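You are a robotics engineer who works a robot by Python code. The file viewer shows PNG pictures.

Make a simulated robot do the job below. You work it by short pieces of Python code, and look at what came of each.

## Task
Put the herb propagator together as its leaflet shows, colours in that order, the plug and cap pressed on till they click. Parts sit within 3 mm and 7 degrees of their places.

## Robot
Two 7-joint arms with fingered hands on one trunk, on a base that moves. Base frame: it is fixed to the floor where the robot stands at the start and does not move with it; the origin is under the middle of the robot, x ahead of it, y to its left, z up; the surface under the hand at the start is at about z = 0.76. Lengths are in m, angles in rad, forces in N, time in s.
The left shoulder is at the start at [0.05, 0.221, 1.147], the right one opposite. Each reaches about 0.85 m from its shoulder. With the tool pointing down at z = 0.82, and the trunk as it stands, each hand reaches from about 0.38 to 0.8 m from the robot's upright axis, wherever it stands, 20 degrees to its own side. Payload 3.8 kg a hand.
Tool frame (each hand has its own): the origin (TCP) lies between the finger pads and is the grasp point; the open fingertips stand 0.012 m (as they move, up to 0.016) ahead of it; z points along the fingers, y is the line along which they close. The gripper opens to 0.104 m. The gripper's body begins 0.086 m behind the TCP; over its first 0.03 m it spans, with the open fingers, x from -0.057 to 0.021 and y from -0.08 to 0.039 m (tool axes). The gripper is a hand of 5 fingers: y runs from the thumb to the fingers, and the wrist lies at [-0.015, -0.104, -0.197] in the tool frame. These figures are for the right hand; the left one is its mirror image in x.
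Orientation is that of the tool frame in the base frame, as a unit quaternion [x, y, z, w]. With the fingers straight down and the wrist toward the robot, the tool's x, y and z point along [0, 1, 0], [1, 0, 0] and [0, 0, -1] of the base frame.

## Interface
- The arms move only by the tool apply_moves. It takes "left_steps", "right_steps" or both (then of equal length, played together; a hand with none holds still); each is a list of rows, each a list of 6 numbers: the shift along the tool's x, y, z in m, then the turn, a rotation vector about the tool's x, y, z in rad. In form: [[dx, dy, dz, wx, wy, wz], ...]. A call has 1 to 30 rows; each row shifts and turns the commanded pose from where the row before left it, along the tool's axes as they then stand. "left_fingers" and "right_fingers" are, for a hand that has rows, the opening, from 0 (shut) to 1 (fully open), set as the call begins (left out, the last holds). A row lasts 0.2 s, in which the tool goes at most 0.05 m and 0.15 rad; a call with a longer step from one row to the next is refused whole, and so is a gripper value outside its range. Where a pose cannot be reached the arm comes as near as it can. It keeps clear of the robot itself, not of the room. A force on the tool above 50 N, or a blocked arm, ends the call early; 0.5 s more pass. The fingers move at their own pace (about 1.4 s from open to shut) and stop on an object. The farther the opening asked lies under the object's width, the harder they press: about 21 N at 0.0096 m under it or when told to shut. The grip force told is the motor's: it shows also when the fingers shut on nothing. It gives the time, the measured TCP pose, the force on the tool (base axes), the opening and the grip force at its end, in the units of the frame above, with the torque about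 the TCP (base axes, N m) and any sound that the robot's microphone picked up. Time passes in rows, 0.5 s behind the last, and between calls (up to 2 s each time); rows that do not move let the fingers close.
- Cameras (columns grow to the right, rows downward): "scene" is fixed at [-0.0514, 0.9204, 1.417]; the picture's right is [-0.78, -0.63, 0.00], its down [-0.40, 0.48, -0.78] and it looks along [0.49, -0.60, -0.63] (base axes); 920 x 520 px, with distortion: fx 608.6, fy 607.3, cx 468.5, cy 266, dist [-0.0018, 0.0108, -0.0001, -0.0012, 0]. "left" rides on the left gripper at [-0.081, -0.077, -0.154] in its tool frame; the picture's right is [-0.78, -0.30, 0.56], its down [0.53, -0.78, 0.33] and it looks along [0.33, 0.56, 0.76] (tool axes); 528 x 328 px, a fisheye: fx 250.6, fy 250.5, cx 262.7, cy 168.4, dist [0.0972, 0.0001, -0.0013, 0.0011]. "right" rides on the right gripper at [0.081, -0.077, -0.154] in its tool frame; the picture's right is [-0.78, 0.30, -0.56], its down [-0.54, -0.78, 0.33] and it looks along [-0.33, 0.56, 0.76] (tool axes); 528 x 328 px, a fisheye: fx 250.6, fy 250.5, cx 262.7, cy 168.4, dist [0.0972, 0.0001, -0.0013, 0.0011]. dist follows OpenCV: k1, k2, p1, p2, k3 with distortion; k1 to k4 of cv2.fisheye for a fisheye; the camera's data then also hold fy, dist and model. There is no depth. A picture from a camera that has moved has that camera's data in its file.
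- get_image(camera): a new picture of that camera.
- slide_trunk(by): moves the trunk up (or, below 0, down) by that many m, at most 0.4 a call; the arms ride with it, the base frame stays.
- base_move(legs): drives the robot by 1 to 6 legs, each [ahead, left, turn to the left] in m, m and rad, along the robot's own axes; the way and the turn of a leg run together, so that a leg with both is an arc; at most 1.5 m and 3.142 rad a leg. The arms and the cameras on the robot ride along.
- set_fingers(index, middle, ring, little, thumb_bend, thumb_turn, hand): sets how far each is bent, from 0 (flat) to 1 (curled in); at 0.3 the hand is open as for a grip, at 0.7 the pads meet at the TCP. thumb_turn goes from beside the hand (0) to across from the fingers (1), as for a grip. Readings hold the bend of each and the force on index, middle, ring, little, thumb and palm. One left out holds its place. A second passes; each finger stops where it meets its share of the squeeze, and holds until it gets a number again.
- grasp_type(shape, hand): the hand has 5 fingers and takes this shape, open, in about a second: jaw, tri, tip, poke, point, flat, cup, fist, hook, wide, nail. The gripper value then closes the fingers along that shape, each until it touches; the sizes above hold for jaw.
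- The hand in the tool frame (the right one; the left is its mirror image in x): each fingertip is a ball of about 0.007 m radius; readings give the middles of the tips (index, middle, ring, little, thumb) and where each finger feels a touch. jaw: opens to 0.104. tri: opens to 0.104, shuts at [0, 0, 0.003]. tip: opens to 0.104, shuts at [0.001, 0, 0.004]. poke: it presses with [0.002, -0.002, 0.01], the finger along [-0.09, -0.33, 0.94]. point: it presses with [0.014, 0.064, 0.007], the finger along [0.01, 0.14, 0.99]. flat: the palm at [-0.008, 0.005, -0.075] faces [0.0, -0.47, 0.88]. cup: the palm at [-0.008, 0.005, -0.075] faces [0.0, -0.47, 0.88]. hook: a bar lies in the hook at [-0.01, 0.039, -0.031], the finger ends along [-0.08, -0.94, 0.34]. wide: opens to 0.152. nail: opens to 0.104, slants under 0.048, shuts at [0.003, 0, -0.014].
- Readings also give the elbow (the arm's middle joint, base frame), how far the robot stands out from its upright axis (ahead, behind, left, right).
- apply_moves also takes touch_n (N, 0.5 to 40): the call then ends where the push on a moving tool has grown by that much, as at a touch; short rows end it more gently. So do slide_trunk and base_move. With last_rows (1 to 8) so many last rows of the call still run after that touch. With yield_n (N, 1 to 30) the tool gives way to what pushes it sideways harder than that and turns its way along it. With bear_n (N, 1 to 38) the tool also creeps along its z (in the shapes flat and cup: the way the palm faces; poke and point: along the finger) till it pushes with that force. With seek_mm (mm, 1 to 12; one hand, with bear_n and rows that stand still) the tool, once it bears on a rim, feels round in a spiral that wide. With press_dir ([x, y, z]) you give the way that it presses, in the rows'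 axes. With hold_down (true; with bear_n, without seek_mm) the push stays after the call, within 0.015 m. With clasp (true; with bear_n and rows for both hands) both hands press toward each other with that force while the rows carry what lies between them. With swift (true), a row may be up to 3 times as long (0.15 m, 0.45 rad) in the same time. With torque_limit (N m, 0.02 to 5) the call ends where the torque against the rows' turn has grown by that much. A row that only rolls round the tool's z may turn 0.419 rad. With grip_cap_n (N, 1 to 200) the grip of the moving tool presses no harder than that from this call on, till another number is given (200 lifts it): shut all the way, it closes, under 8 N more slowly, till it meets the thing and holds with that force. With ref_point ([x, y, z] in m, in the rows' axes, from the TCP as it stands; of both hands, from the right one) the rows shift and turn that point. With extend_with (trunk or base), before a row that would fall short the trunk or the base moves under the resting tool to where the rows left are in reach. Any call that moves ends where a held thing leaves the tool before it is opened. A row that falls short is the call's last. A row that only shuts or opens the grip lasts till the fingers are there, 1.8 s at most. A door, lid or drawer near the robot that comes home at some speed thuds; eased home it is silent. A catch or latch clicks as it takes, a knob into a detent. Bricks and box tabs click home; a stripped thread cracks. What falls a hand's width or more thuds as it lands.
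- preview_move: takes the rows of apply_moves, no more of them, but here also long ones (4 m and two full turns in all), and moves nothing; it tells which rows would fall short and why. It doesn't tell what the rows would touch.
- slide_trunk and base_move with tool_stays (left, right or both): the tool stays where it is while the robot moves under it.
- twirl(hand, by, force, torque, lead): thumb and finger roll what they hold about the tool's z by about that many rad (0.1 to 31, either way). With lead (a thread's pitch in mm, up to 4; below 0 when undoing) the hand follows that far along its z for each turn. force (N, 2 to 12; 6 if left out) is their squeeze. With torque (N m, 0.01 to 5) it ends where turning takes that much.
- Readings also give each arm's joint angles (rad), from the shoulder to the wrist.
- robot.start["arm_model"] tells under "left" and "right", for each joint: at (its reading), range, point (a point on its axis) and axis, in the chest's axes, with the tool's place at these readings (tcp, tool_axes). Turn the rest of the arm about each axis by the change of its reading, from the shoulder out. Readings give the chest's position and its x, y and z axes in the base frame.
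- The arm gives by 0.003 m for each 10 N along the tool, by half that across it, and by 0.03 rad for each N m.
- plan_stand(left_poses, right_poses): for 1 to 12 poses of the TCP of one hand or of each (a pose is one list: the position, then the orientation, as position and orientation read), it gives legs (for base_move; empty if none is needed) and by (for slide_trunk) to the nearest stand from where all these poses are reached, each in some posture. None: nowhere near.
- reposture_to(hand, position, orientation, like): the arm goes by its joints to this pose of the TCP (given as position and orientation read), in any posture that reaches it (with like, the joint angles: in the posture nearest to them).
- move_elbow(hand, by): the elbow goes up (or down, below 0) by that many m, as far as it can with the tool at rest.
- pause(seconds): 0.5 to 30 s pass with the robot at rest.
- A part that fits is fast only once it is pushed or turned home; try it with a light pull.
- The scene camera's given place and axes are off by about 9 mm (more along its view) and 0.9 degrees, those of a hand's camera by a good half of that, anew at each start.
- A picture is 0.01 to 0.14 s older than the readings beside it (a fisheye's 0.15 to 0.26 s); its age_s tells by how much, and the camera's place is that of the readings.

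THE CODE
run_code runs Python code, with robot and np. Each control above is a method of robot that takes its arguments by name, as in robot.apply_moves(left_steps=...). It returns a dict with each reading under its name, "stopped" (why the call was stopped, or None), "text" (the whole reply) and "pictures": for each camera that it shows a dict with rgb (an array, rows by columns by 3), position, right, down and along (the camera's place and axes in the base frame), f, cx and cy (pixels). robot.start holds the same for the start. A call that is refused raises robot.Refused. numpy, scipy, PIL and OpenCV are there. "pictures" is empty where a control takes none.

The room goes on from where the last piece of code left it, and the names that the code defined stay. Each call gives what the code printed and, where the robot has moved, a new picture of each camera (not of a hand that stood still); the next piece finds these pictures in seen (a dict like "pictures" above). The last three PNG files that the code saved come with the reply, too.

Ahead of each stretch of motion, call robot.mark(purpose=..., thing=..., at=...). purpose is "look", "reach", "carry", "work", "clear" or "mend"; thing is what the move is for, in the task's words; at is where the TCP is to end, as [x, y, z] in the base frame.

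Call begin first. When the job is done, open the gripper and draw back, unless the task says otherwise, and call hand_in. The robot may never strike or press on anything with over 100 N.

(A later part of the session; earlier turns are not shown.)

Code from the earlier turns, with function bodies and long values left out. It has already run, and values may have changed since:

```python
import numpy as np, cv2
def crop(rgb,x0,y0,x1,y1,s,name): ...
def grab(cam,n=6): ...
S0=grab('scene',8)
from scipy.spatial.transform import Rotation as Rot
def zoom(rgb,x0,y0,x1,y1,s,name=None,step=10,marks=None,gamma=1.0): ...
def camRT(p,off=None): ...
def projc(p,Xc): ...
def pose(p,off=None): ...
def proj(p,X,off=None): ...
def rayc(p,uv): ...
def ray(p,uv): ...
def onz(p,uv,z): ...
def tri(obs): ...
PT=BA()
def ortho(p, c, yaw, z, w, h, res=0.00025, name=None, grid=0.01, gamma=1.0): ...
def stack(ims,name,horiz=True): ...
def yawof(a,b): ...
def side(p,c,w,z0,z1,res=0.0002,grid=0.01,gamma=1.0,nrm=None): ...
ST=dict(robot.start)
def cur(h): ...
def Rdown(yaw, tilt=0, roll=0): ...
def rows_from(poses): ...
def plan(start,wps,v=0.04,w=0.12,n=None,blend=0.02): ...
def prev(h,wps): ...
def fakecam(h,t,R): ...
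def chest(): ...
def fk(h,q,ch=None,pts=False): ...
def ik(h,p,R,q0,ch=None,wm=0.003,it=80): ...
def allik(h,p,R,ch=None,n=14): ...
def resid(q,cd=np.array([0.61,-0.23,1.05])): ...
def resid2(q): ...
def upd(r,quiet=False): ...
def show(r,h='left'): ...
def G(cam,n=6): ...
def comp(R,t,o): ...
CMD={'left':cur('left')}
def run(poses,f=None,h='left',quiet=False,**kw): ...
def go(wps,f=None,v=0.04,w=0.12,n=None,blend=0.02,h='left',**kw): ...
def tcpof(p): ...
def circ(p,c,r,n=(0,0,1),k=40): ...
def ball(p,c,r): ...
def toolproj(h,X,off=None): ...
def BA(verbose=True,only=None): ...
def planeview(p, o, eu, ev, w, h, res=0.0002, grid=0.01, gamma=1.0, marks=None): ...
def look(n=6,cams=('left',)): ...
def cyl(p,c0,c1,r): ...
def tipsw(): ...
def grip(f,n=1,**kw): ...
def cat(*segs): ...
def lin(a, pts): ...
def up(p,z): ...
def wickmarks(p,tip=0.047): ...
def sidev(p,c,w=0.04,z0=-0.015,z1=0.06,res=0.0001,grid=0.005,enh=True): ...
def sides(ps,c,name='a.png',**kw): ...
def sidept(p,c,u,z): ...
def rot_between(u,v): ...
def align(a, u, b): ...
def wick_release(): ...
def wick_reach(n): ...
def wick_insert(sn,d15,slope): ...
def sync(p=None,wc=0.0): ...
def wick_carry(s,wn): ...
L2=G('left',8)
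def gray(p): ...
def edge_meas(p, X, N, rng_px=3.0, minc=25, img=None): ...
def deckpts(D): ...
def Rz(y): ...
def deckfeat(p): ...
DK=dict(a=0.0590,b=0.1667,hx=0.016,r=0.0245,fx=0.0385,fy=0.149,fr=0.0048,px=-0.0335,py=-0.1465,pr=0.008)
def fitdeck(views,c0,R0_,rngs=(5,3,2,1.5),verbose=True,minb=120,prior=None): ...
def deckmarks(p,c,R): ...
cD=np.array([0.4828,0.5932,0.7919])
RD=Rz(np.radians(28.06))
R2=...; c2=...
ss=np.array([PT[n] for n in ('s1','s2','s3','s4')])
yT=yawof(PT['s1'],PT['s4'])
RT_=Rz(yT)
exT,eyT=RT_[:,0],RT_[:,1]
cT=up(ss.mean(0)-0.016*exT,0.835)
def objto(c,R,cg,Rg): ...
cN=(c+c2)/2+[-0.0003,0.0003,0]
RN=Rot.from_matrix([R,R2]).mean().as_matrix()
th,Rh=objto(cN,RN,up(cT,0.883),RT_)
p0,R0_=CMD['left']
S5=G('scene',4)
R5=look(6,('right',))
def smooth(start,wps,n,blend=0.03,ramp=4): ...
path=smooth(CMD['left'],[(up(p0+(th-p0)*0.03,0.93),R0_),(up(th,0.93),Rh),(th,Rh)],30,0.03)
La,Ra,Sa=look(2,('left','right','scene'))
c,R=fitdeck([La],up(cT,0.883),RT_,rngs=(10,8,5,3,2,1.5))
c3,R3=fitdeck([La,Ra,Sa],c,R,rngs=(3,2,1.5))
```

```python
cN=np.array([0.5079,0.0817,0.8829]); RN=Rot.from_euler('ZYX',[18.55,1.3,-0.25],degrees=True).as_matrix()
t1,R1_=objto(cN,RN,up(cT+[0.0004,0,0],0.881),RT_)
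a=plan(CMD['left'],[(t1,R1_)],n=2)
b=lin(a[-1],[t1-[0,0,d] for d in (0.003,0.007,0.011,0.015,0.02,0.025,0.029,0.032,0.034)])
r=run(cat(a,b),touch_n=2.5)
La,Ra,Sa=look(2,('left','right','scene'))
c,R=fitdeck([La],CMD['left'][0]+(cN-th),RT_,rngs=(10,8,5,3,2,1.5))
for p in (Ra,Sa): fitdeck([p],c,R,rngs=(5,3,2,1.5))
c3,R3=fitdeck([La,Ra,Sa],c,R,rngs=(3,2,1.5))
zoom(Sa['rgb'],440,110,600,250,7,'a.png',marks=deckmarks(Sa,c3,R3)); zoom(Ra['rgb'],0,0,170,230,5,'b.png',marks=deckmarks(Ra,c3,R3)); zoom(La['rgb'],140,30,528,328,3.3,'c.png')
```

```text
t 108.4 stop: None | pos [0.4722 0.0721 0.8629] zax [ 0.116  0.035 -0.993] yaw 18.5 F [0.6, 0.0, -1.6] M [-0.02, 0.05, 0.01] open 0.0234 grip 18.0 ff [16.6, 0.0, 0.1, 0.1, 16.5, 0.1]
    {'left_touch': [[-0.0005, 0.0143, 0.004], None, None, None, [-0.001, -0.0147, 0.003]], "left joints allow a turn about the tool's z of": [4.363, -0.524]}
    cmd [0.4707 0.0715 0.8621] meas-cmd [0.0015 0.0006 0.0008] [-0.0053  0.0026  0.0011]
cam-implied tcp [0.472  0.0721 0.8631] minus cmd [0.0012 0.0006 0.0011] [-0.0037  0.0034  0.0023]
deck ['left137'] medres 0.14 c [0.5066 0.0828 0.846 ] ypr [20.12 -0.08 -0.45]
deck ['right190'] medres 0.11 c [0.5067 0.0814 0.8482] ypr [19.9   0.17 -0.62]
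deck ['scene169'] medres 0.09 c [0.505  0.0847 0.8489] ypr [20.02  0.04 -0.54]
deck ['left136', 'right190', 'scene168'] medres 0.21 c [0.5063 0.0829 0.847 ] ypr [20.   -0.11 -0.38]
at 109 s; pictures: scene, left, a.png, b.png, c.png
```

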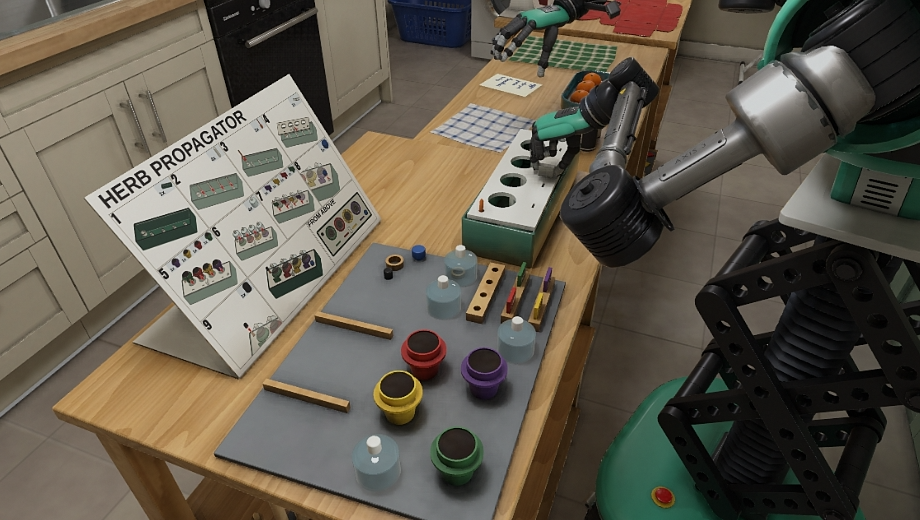

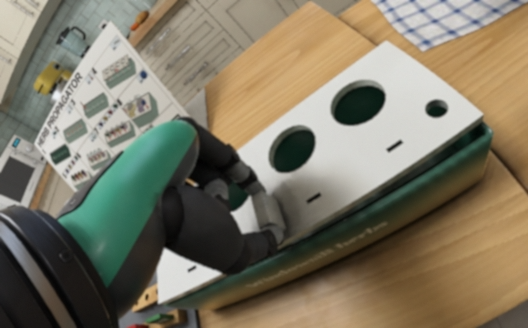

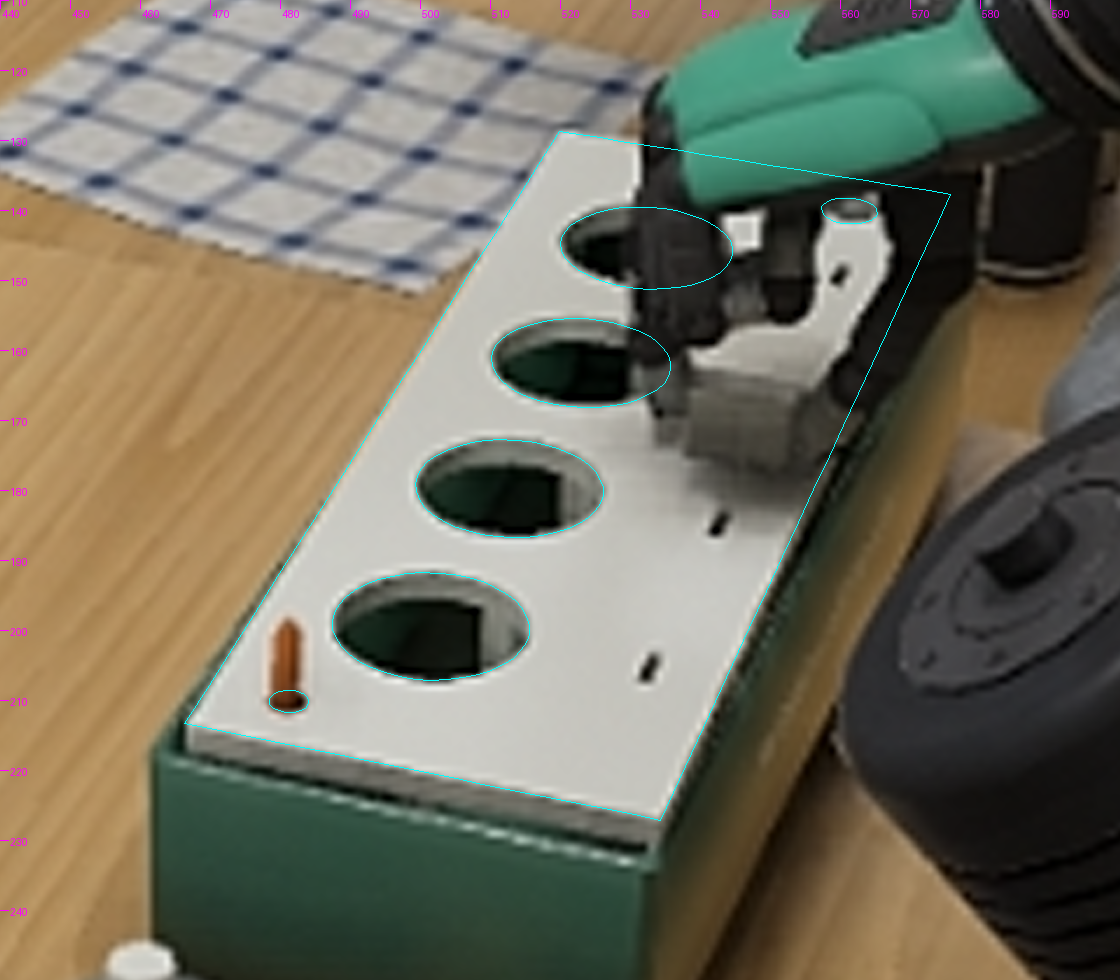

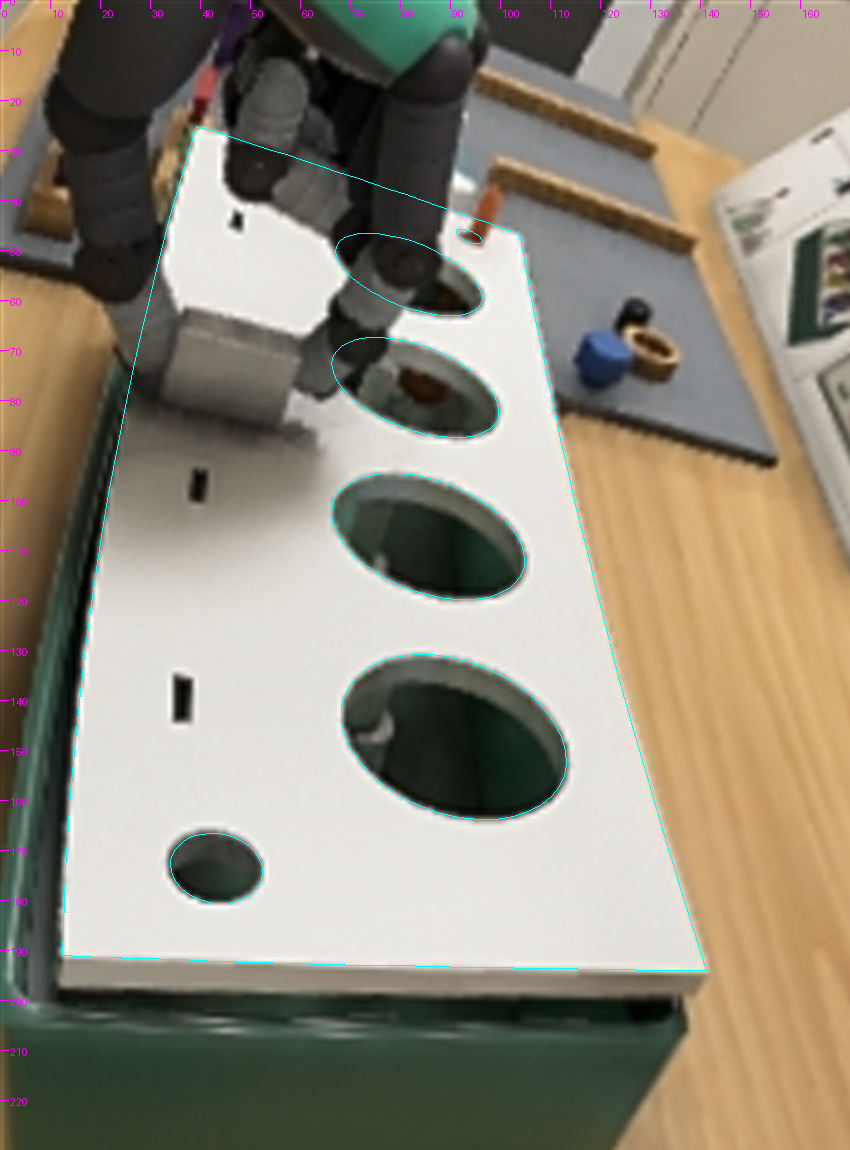

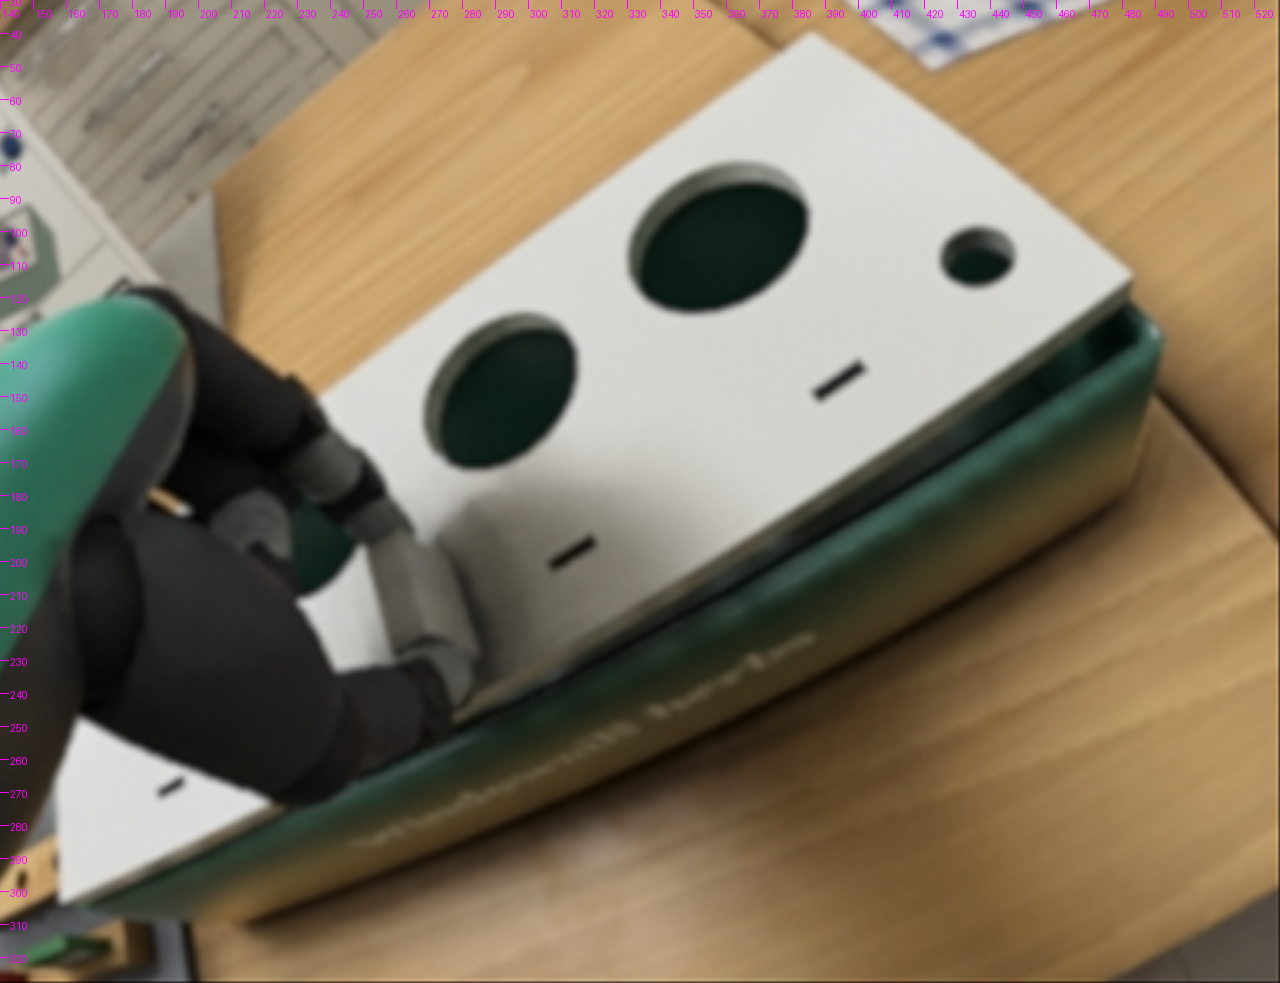

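```python
cN=np.array([0.5063,0.0827,0.8473]); RN=Rot.from_euler('ZYX',[20.0,0.0,-0.45],degrees=True).as_matrix()
t1,R1_=objto(cN,RN,up(cT+[0.0002,0,0],0.8455),RT_)
r=run(plan(CMD['left'],[(t1,R1_)],n=3))
def deckcheck(c0):
    ps=look(2,('left','right','scene'))
    c,R=fitdeck([ps[0]],c0,RT_,rngs=(8,5,3,2,1.5))
    for p in ps[1:]: fitdeck([p],c,R,rngs=(5,3,2,1.5))
    c3,R3=fitdeck(ps,c,R,rngs=(3,2,1.5)); print('rel trough',(c3-cT)@RT_*1000,Rot.from_matrix(RT_.T@R3).as_euler('ZYX',degrees=True))
    La,Ra,Sa=ps
    zoom(Sa['rgb'],440,110,600,250,7,'a.png'); zoom(Ra['rgb'],0,0,170,230,5,'b.png'); zoom(La['rgb'],140,30,528,328,3.3,'c.png')
    return ps,c3,R3
ps,c3,R3=deckcheck(up(cT,0.8455))
```

```text
t 109.2 stop: None | pos [0.4705 0.0717 0.8619] zax [ 0.121  0.04  -0.992] yaw 17.1 F [0.1, -0.4, -1.4] M [-0.03, 0.05, -0.02] open 0.0234 grip 18.2 ff [16.7, 0.1, 0.0, 0.1, 16.7, 0.0]
    {'left_touch': [[-0.0001, 0.0147, 0.0034], None, None, None, [-0.001, -0.0151, 0.0028]], "left joints allow a turn about the tool's z of": [4.363, -0.524]}
    cmd [0.4704 0.0715 0.8603] meas-cmd [0.0001 0.0002 0.0016] [-0.0048 -0.0041  0.0046]
cam-implied tcp [0.4722 0.0719 0.8612] minus cmd [0.0019 0.0004 0.0009] [-0.006  -0.004   0.0042]
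deck ['left137'] medres 0.14 c [0.5071 0.0817 0.8444] ypr [18.66 -0.5  -0.15]
deck ['right190'] medres 0.11 c [0.5073 0.0812 0.8461] ypr [19.32  0.22 -0.58]
deck ['scene165'] medres 0.09 c [0.5047 0.0846 0.8474] ypr [18.47 -0.3  -0.34]
deck ['left136', 'right145', 'scene164'] medres 0.22 c [0.5065 0.0821 0.8452] ypr [18.58 -0.33 -0.29]
rel trough [ 0.5512  0.1072 10.2056] [ 0.1622 -0.326  -0.2915]
at 109 s; pictures: scene, a.png, b.png, c.png
```

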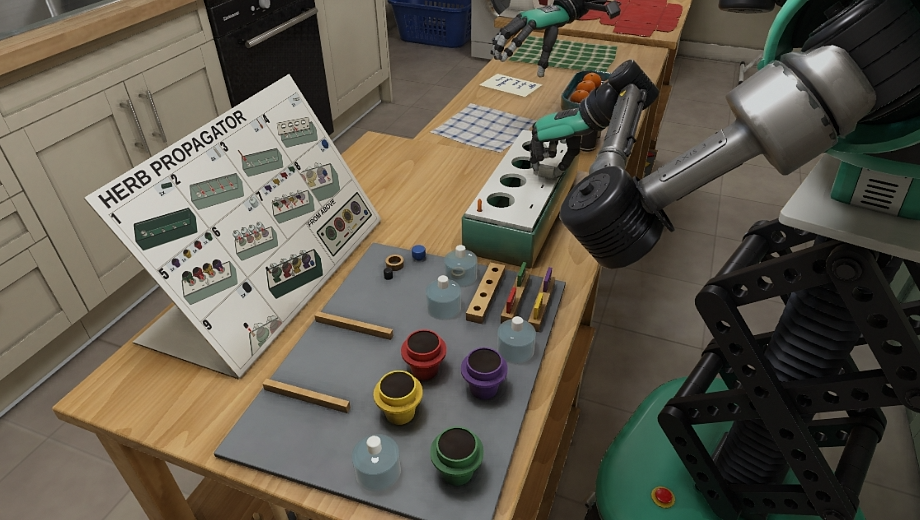

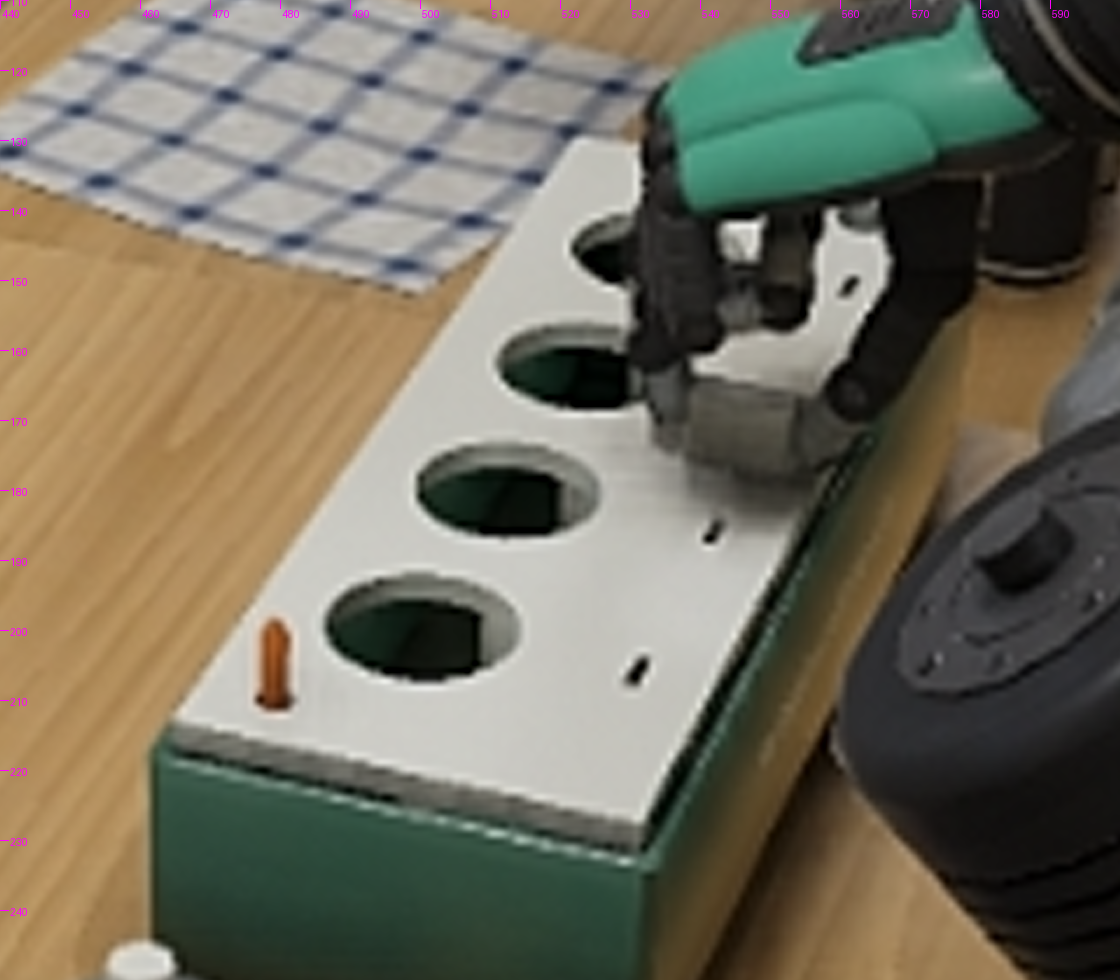

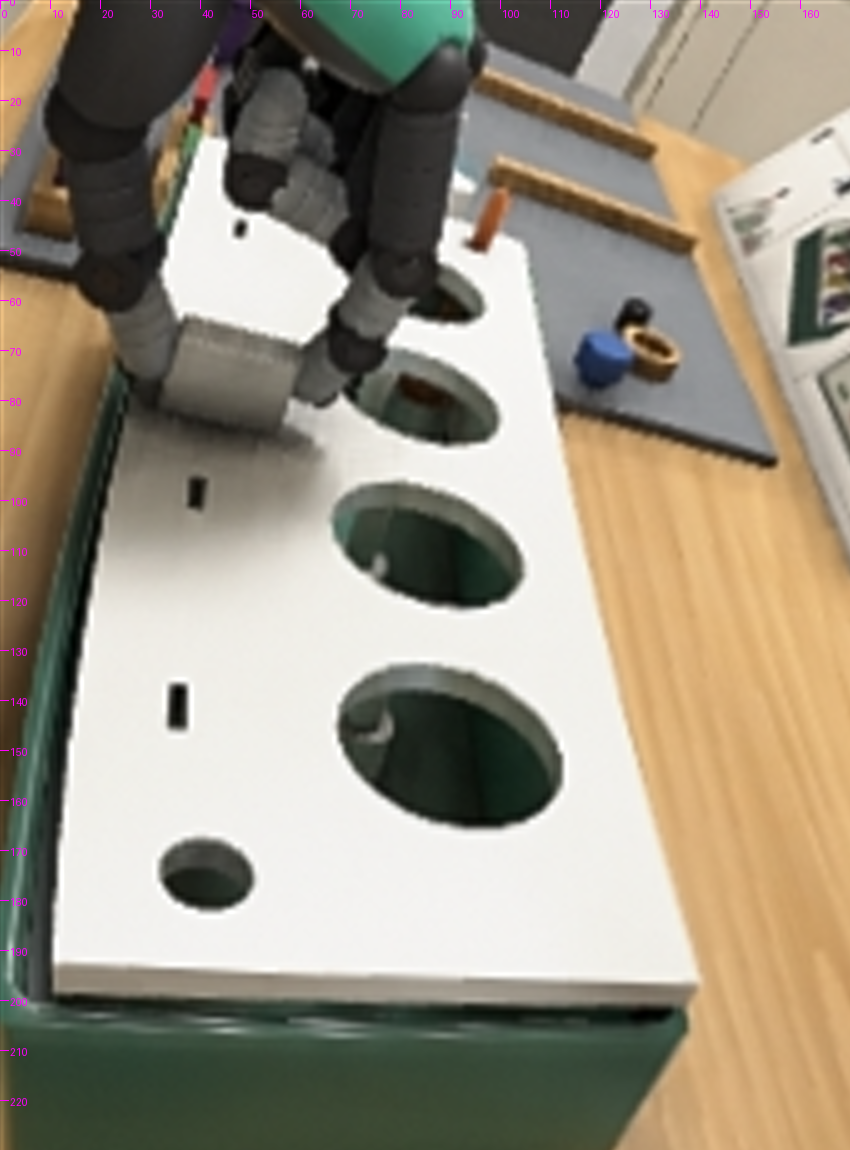

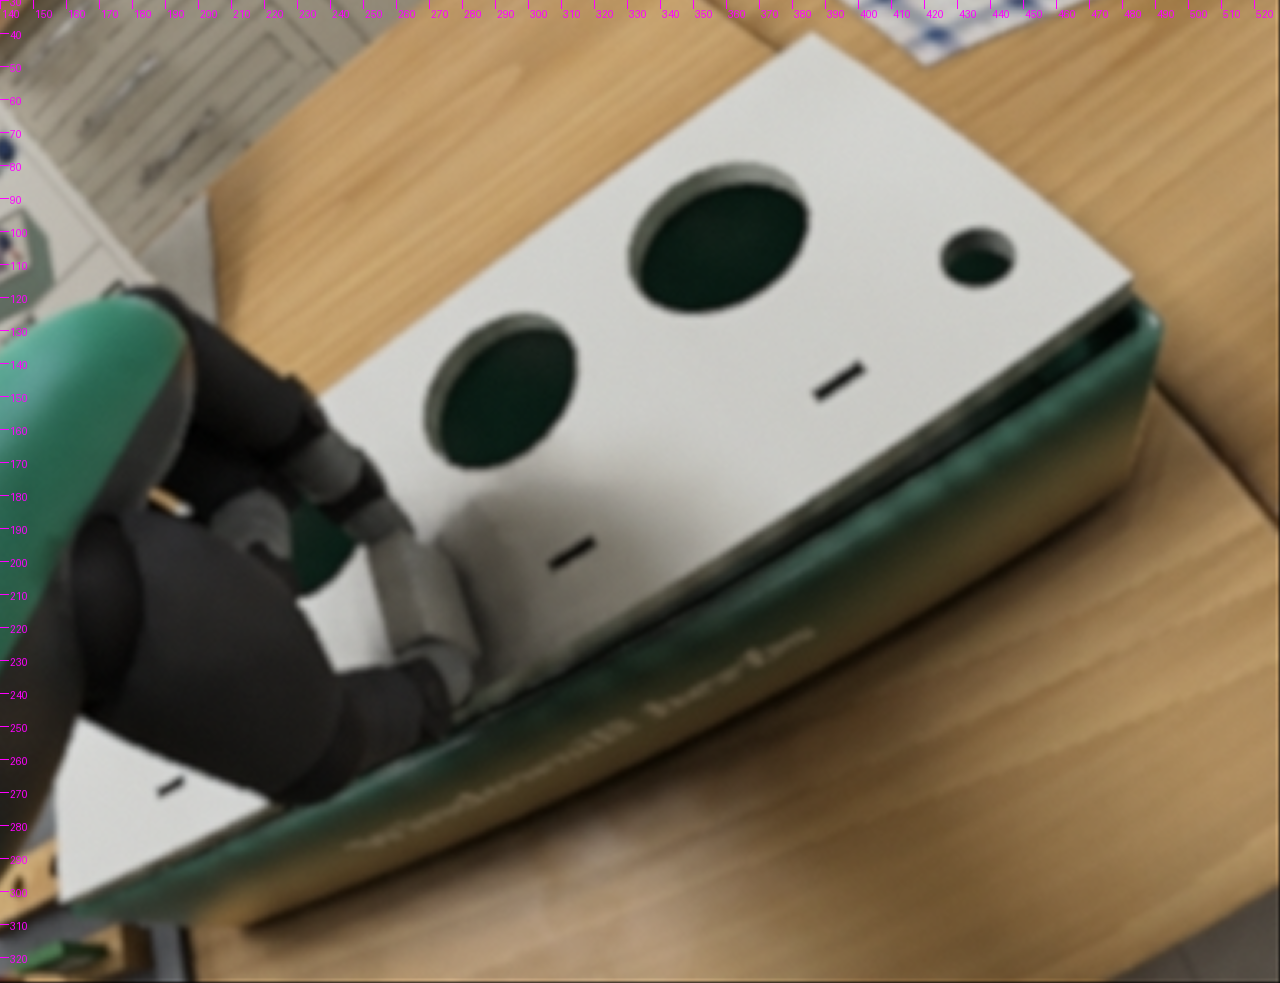

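```python
t1=CMD['left'][0]-0.0002*exT
r=run(lin(CMD['left'],[t1-[0,0,d] for d in (0.001,0.003,0.005,0.007,0.009,0.011,0.013,0.015)]),touch_n=4)
ps,c3,R3=deckcheck(up(cT,0.835))
```

```text
t 110.9 stop: stopped in row 6 (left hand): the force on the tool changed by as much as was asked; the commanded pose now lies on the row's line, as far along as the tool got | pos [0.4719 0.0707 0.8556] zax [ 0.12   0.041 -0.992] yaw 16.9 F [-0.2, 0.1, 0.1] M [0.01, 0.01, 0.03] open 0.0242 grip 17.8 ff [16.4, 0.1, 0.0, 0.0, 16.9, 0.0]
    {'left_touch': [[-0.0007, 0.0154, 0.0039], None, None, None, [-0.0012, -0.015, 0.0029]], "left joints allow a turn about the tool's z of": [4.363, -0.873], 'stopped in row 6 (left hand)': "the force on the tool changed by as much as was asked; the commanded pose now lies on the row's line, as far along as the tool got"}
    cmd [0.4719 0.0707 0.8556] meas-cmd [0. 0. 0.] [0. 0. 0.]
cam-implied tcp [0.4711 0.0712 0.8573] minus cmd [-0.0008  0.0005  0.0017] [-0.0006 -0.0006  0.0008]
deck ['left137'] medres 0.16 c [0.506  0.0808 0.8406] ypr [18.04 -0.41 -1.24]
deck ['right189'] medres 0.10 c [0.5069 0.0803 0.8407] ypr [17.94  0.17 -1.46]
deck ['scene163'] medres 0.07 c [0.5063 0.0812 0.8411] ypr [18.03 -0.06 -1.45]
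deck ['left136', 'right191', 'scene162'] medres 0.16 c [0.5067 0.0809 0.8403] ypr [18.   -0.18 -1.3 ]
rel trough [ 0.3383 -1.1119  5.321 ] [-0.4189 -0.1754 -1.2953]
at 111 s; pictures: scene, left, a.png, b.png, c.png
```

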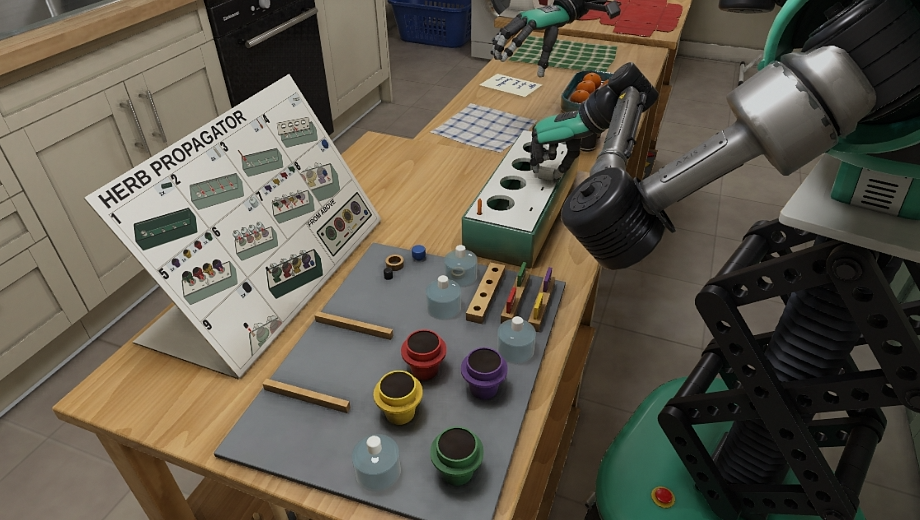

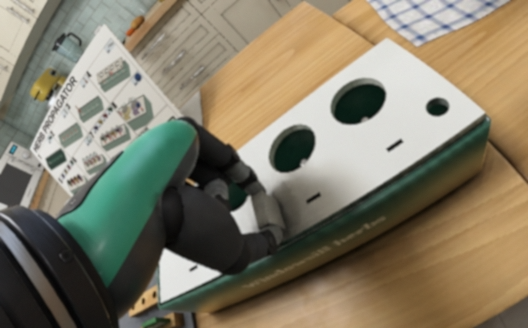

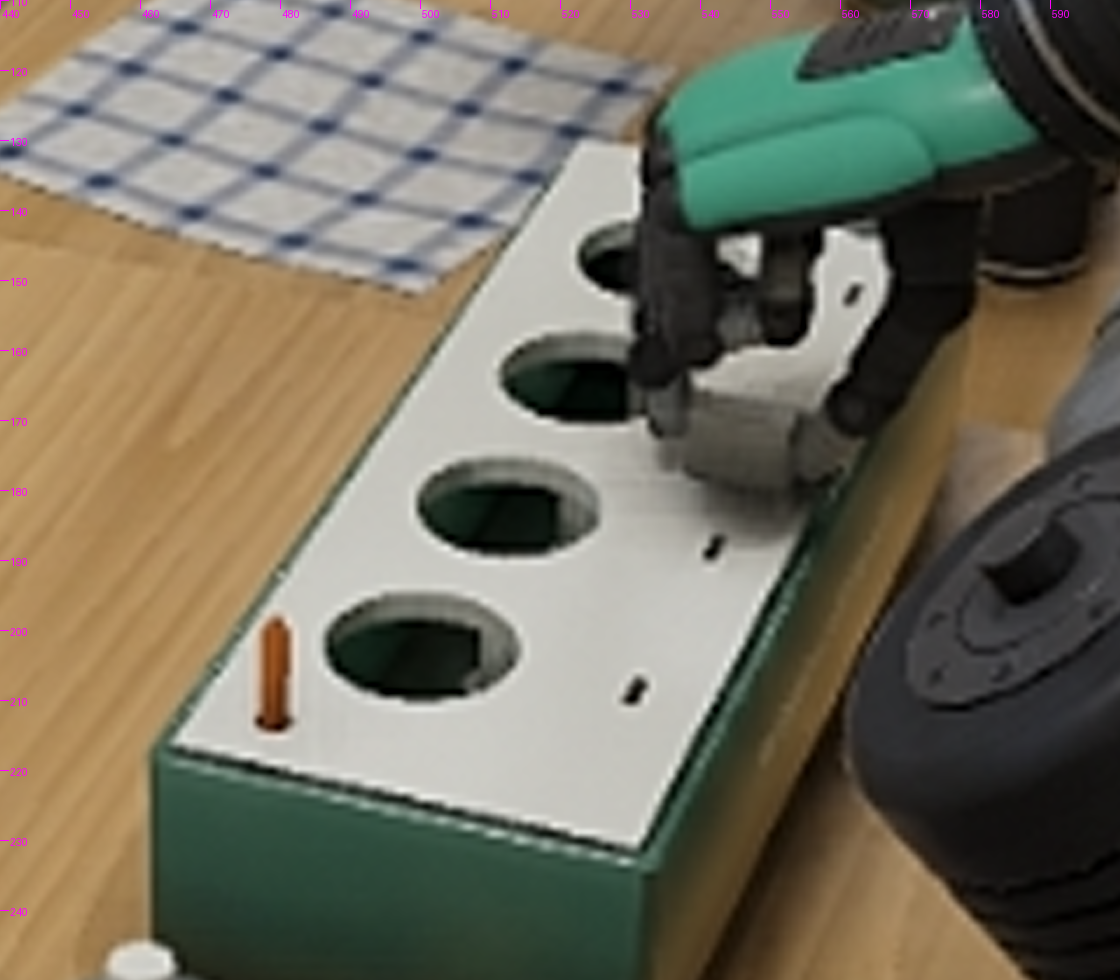

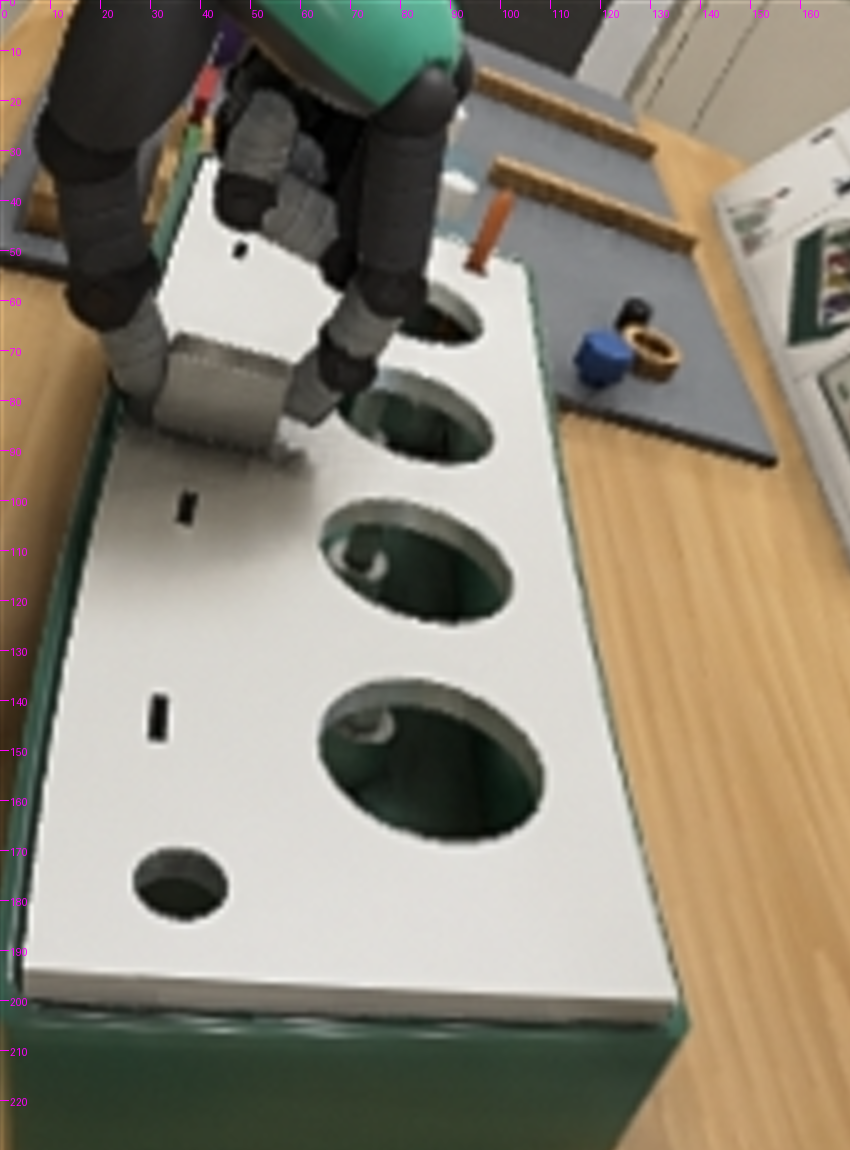

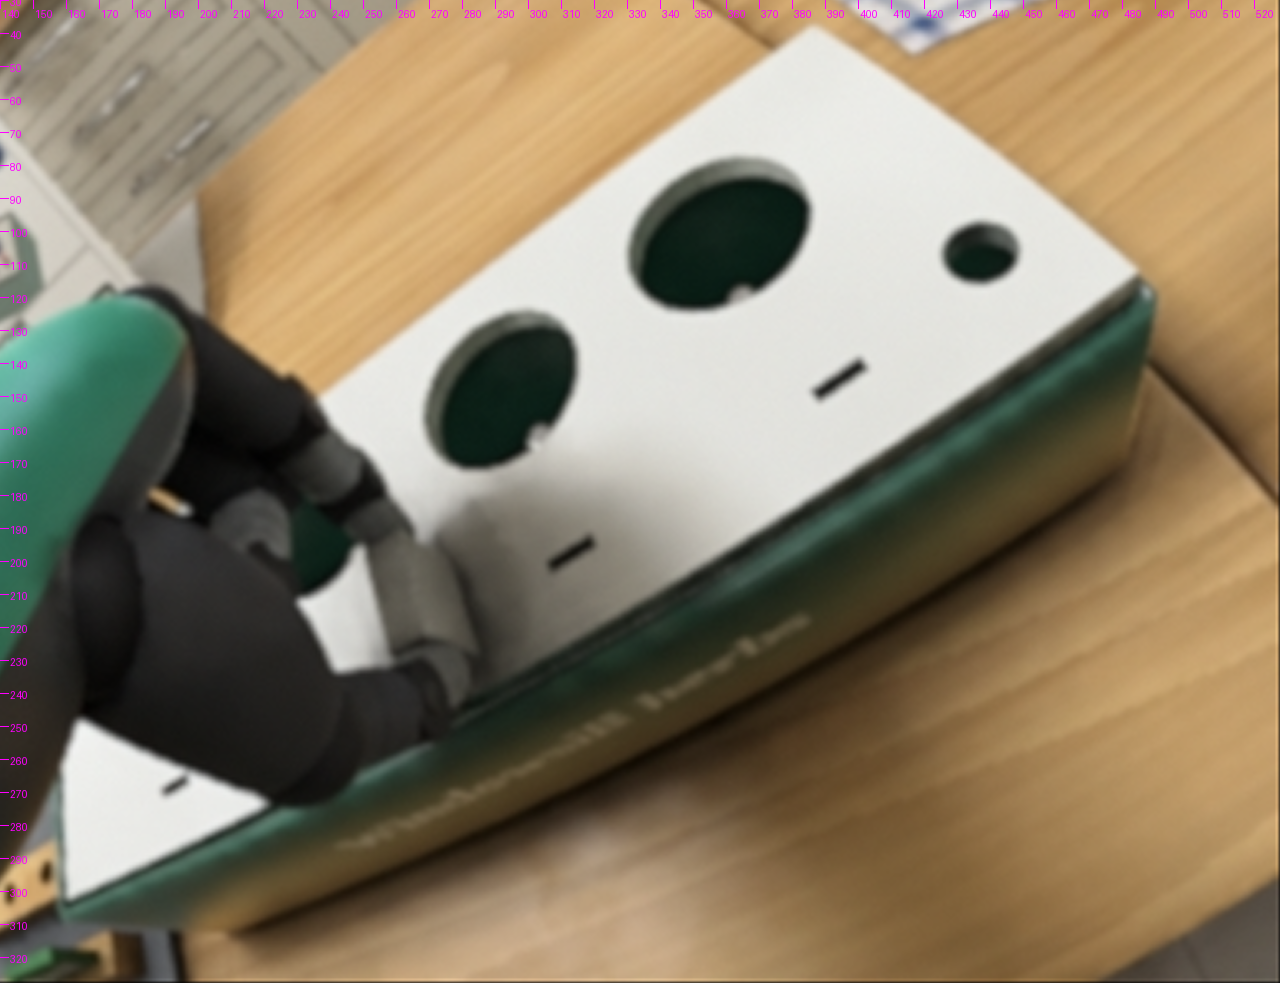

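```python
sync(ps[0])
t1,R1_=objto(c3,R3,c3+0.0017*eyT-0.0003*exT+[0,0,0.0003],Rz(np.radians(0.7))@R3)
a=plan(CMD['left'],[(t1,R1_)],n=2)
r=run(cat(a,[a[-1]]*2,lin(a[-1],[t1-[0,0,d] for d in (0.0015,0.003,0.0045,0.006,0.0075)])),touch_n=5)
ps,c3,R3=deckcheck(up(cT,0.837))
```

```text
t 113.3 stop: stopped in row 8 (left hand): the force on the tool changed by as much as was asked; the commanded pose now lies on the row's line, as far along as the tool got | pos [0.4709 0.071  0.8528] zax [ 0.118  0.04  -0.992] yaw 17.5 F [0.6, 0.4, -0.3] M [-0.01, 0.06, 0.02] open 0.0244 grip 18.2 ff [16.8, 0.1, 0.1, 0.0, 16.7, 0.0]
    {'left_touch': [[-0.0002, 0.0149, 0.0036], None, None, None, [-0.0009, -0.0148, 0.0025]], "left joints allow a turn about the tool's z of": [4.363, -0.524], 'stopped in row 8 (left hand)': "the force on the tool changed by as much as was asked; the commanded pose now lies on the row's line, as far along as the tool got"}
    cmd [0.4709 0.071  0.8528] meas-cmd [0. 0. 0.] [0. 0. 0.]
cam-implied tcp [0.4708 0.0722 0.8527] minus cmd [-0.0001  0.0012 -0.0001] [0.0011 0.001  0.0006]
deck ['left133'] medres 0.15 c [0.5052 0.0827 0.8363] ypr [18.01  0.01 -0.12]
deck ['right189'] medres 0.12 c [0.5059 0.082  0.8368] ypr [18.05  0.07 -0.06]
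deck ['scene163'] medres 0.08 c [0.5063 0.0816 0.8361] ypr [18.13 -0.03 -0.13]
deck ['left134', 'right189', 'scene164'] medres 0.17 c [0.5057 0.0825 0.8363] ypr [18.07 -0.24  0.06]
rel trough [-0.1013  0.75    1.2709] [-0.3528 -0.2366  0.0571]
at 113 s; pictures: scene, left, a.png, b.png, c.png
```

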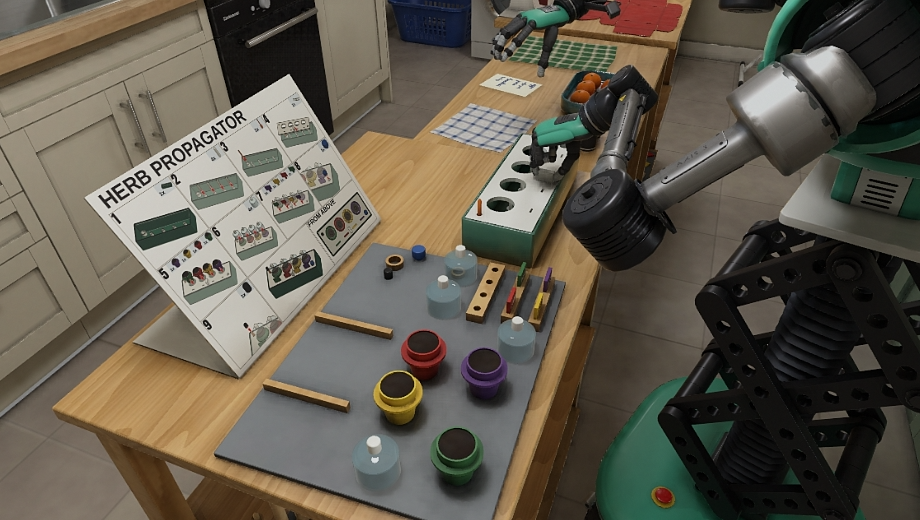

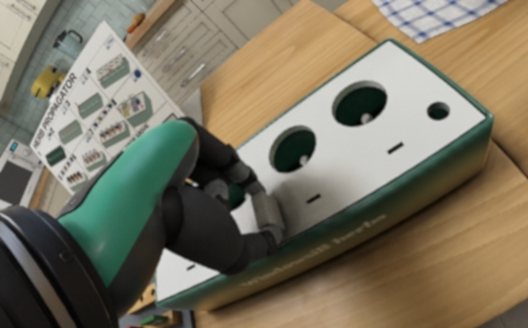

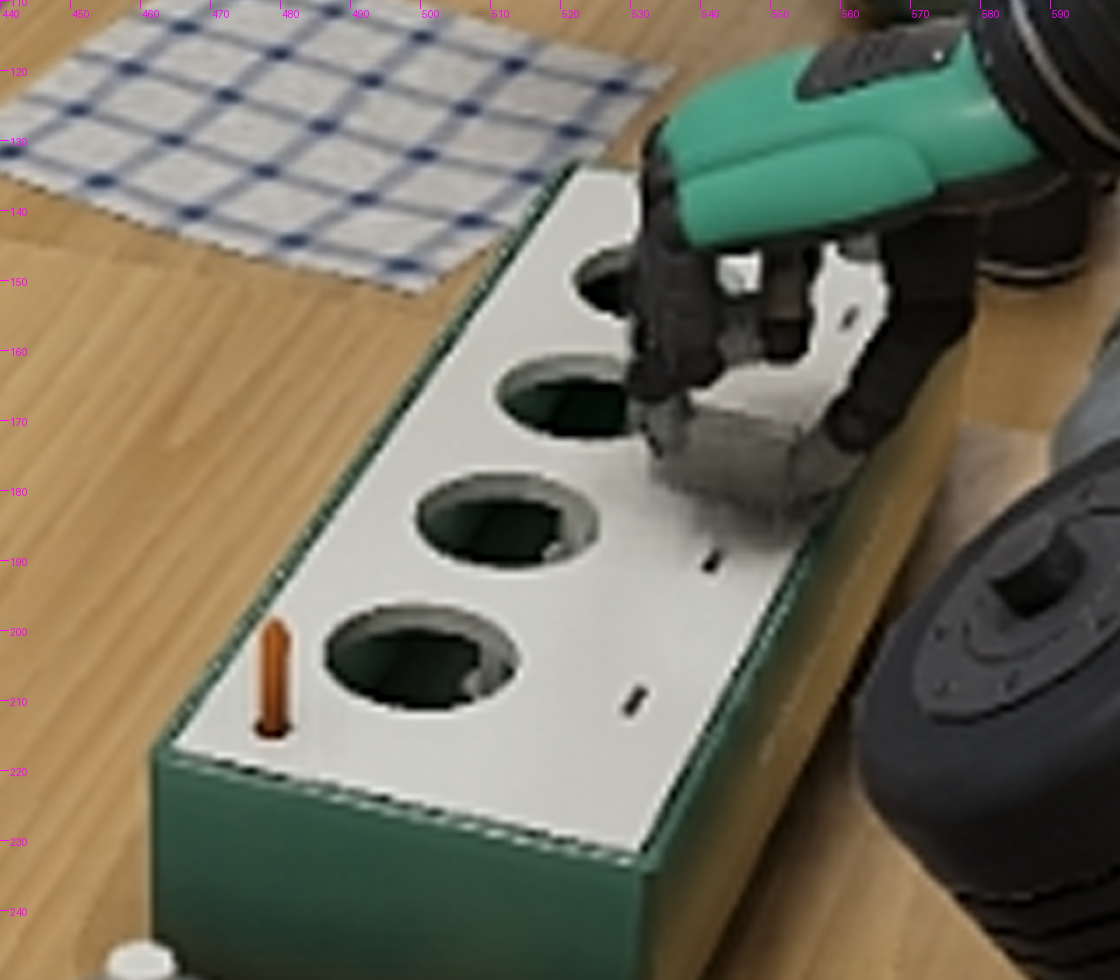

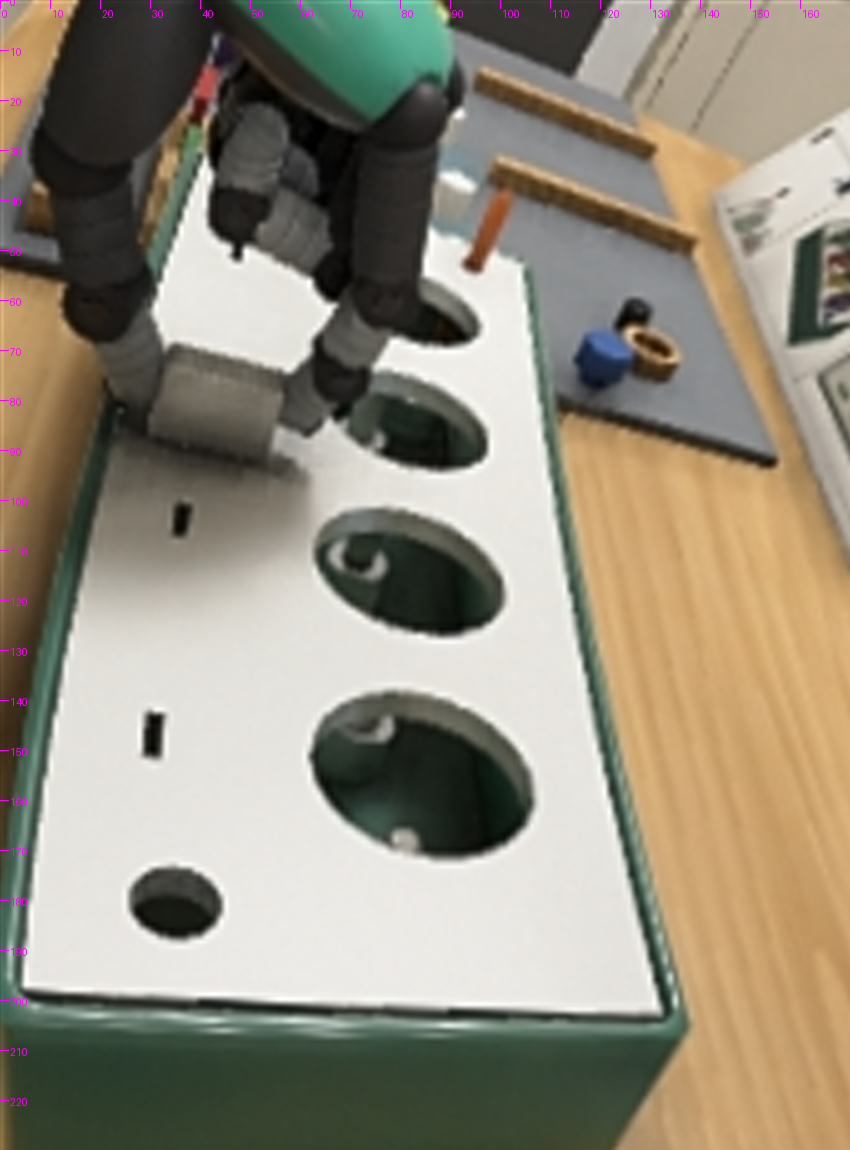

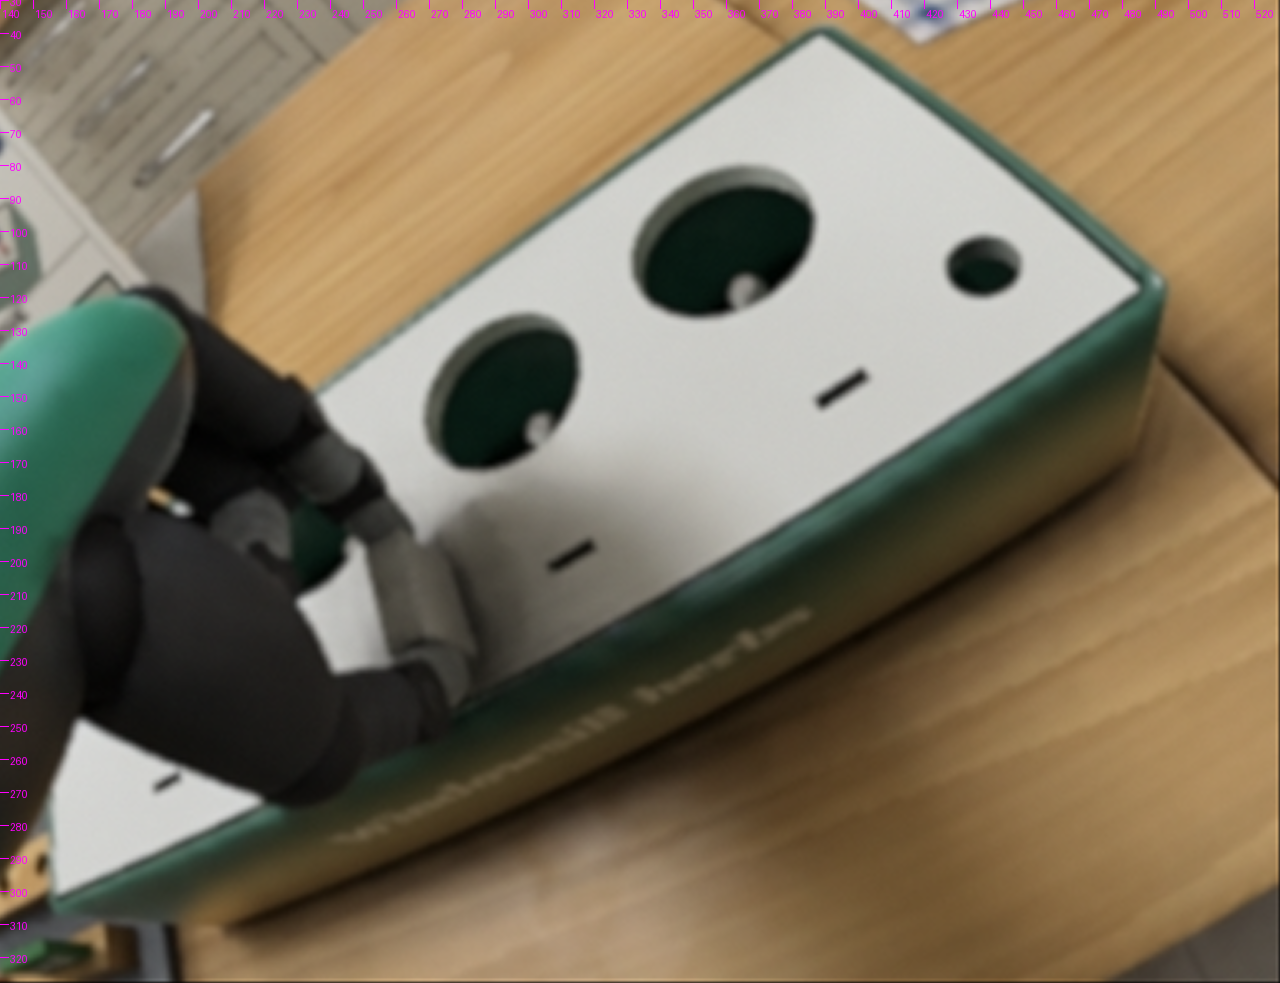

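```python
cK=np.array([0.5059,0.0821,0.8363]); yK=np.radians(18.08); RK=Rz(yK); exK,eyK=RK[:,0],RK[:,1]
HOLE={i+1:cK+RK@[0.016,y,0] for i,y in enumerate((0.105,0.035,-0.035,-0.105))}
PT['green']=onz(S0,(456.5,443.3),PT['red'][2]); print({n:PT[n] for n in ('green','red','yellow','purple')})
def potmarks(p,c,zt=0.8262,zf=0.8115,zb=0.768,rb=0.0175):
    return [circ(p,up(c,zt),0.0232),circ(p,up(c,zf),0.0232),circ(p,up(c,zf),0.0308),circ(p,up(c,zf-0.003),0.0308),circ(p,up(c,zb),rb)]
zoom(S0['rgb'],365,320,515,495,7,'a.png',marks=sum([potmarks(S0,PT[n]) for n in ('green','red','yellow','purple')],[]),gamma=0.7)
zoom(L2['rgb'],150,240,270,328,9,'b.png',marks=sum([potmarks(L2,PT[n]) for n in ('red','yellow')],[]),gamma=0.7)
def domemarks(p,c,zk=0.8286,zt=0.8135,zb=0.768):
    return [circ(p,up(c,zk),0.008),circ(p,up(c,zt),0.008),circ(p,up(c,zt),0.027),circ(p,up(c,zb),0.027)]
stack([zoom(S0['rgb'],345,425,410,500,9,marks=domemarks(S0,PT['d4']),gamma=0.8),zoom(S0['rgb'],485,305,545,375,9,marks=domemarks(S0,PT['d3']),gamma=0.8)],'c.png')
```

```text
{'green': array([0.2328, 0.6061, 0.8253]), 'red': array([0.3721, 0.5122, 0.8253]), 'yellow': array([0.3462, 0.5876, 0.8253]), 'purple': array([0.2877, 0.4859, 0.8254])}
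at 113 s; pictures: a.png, b.png, c.png
```

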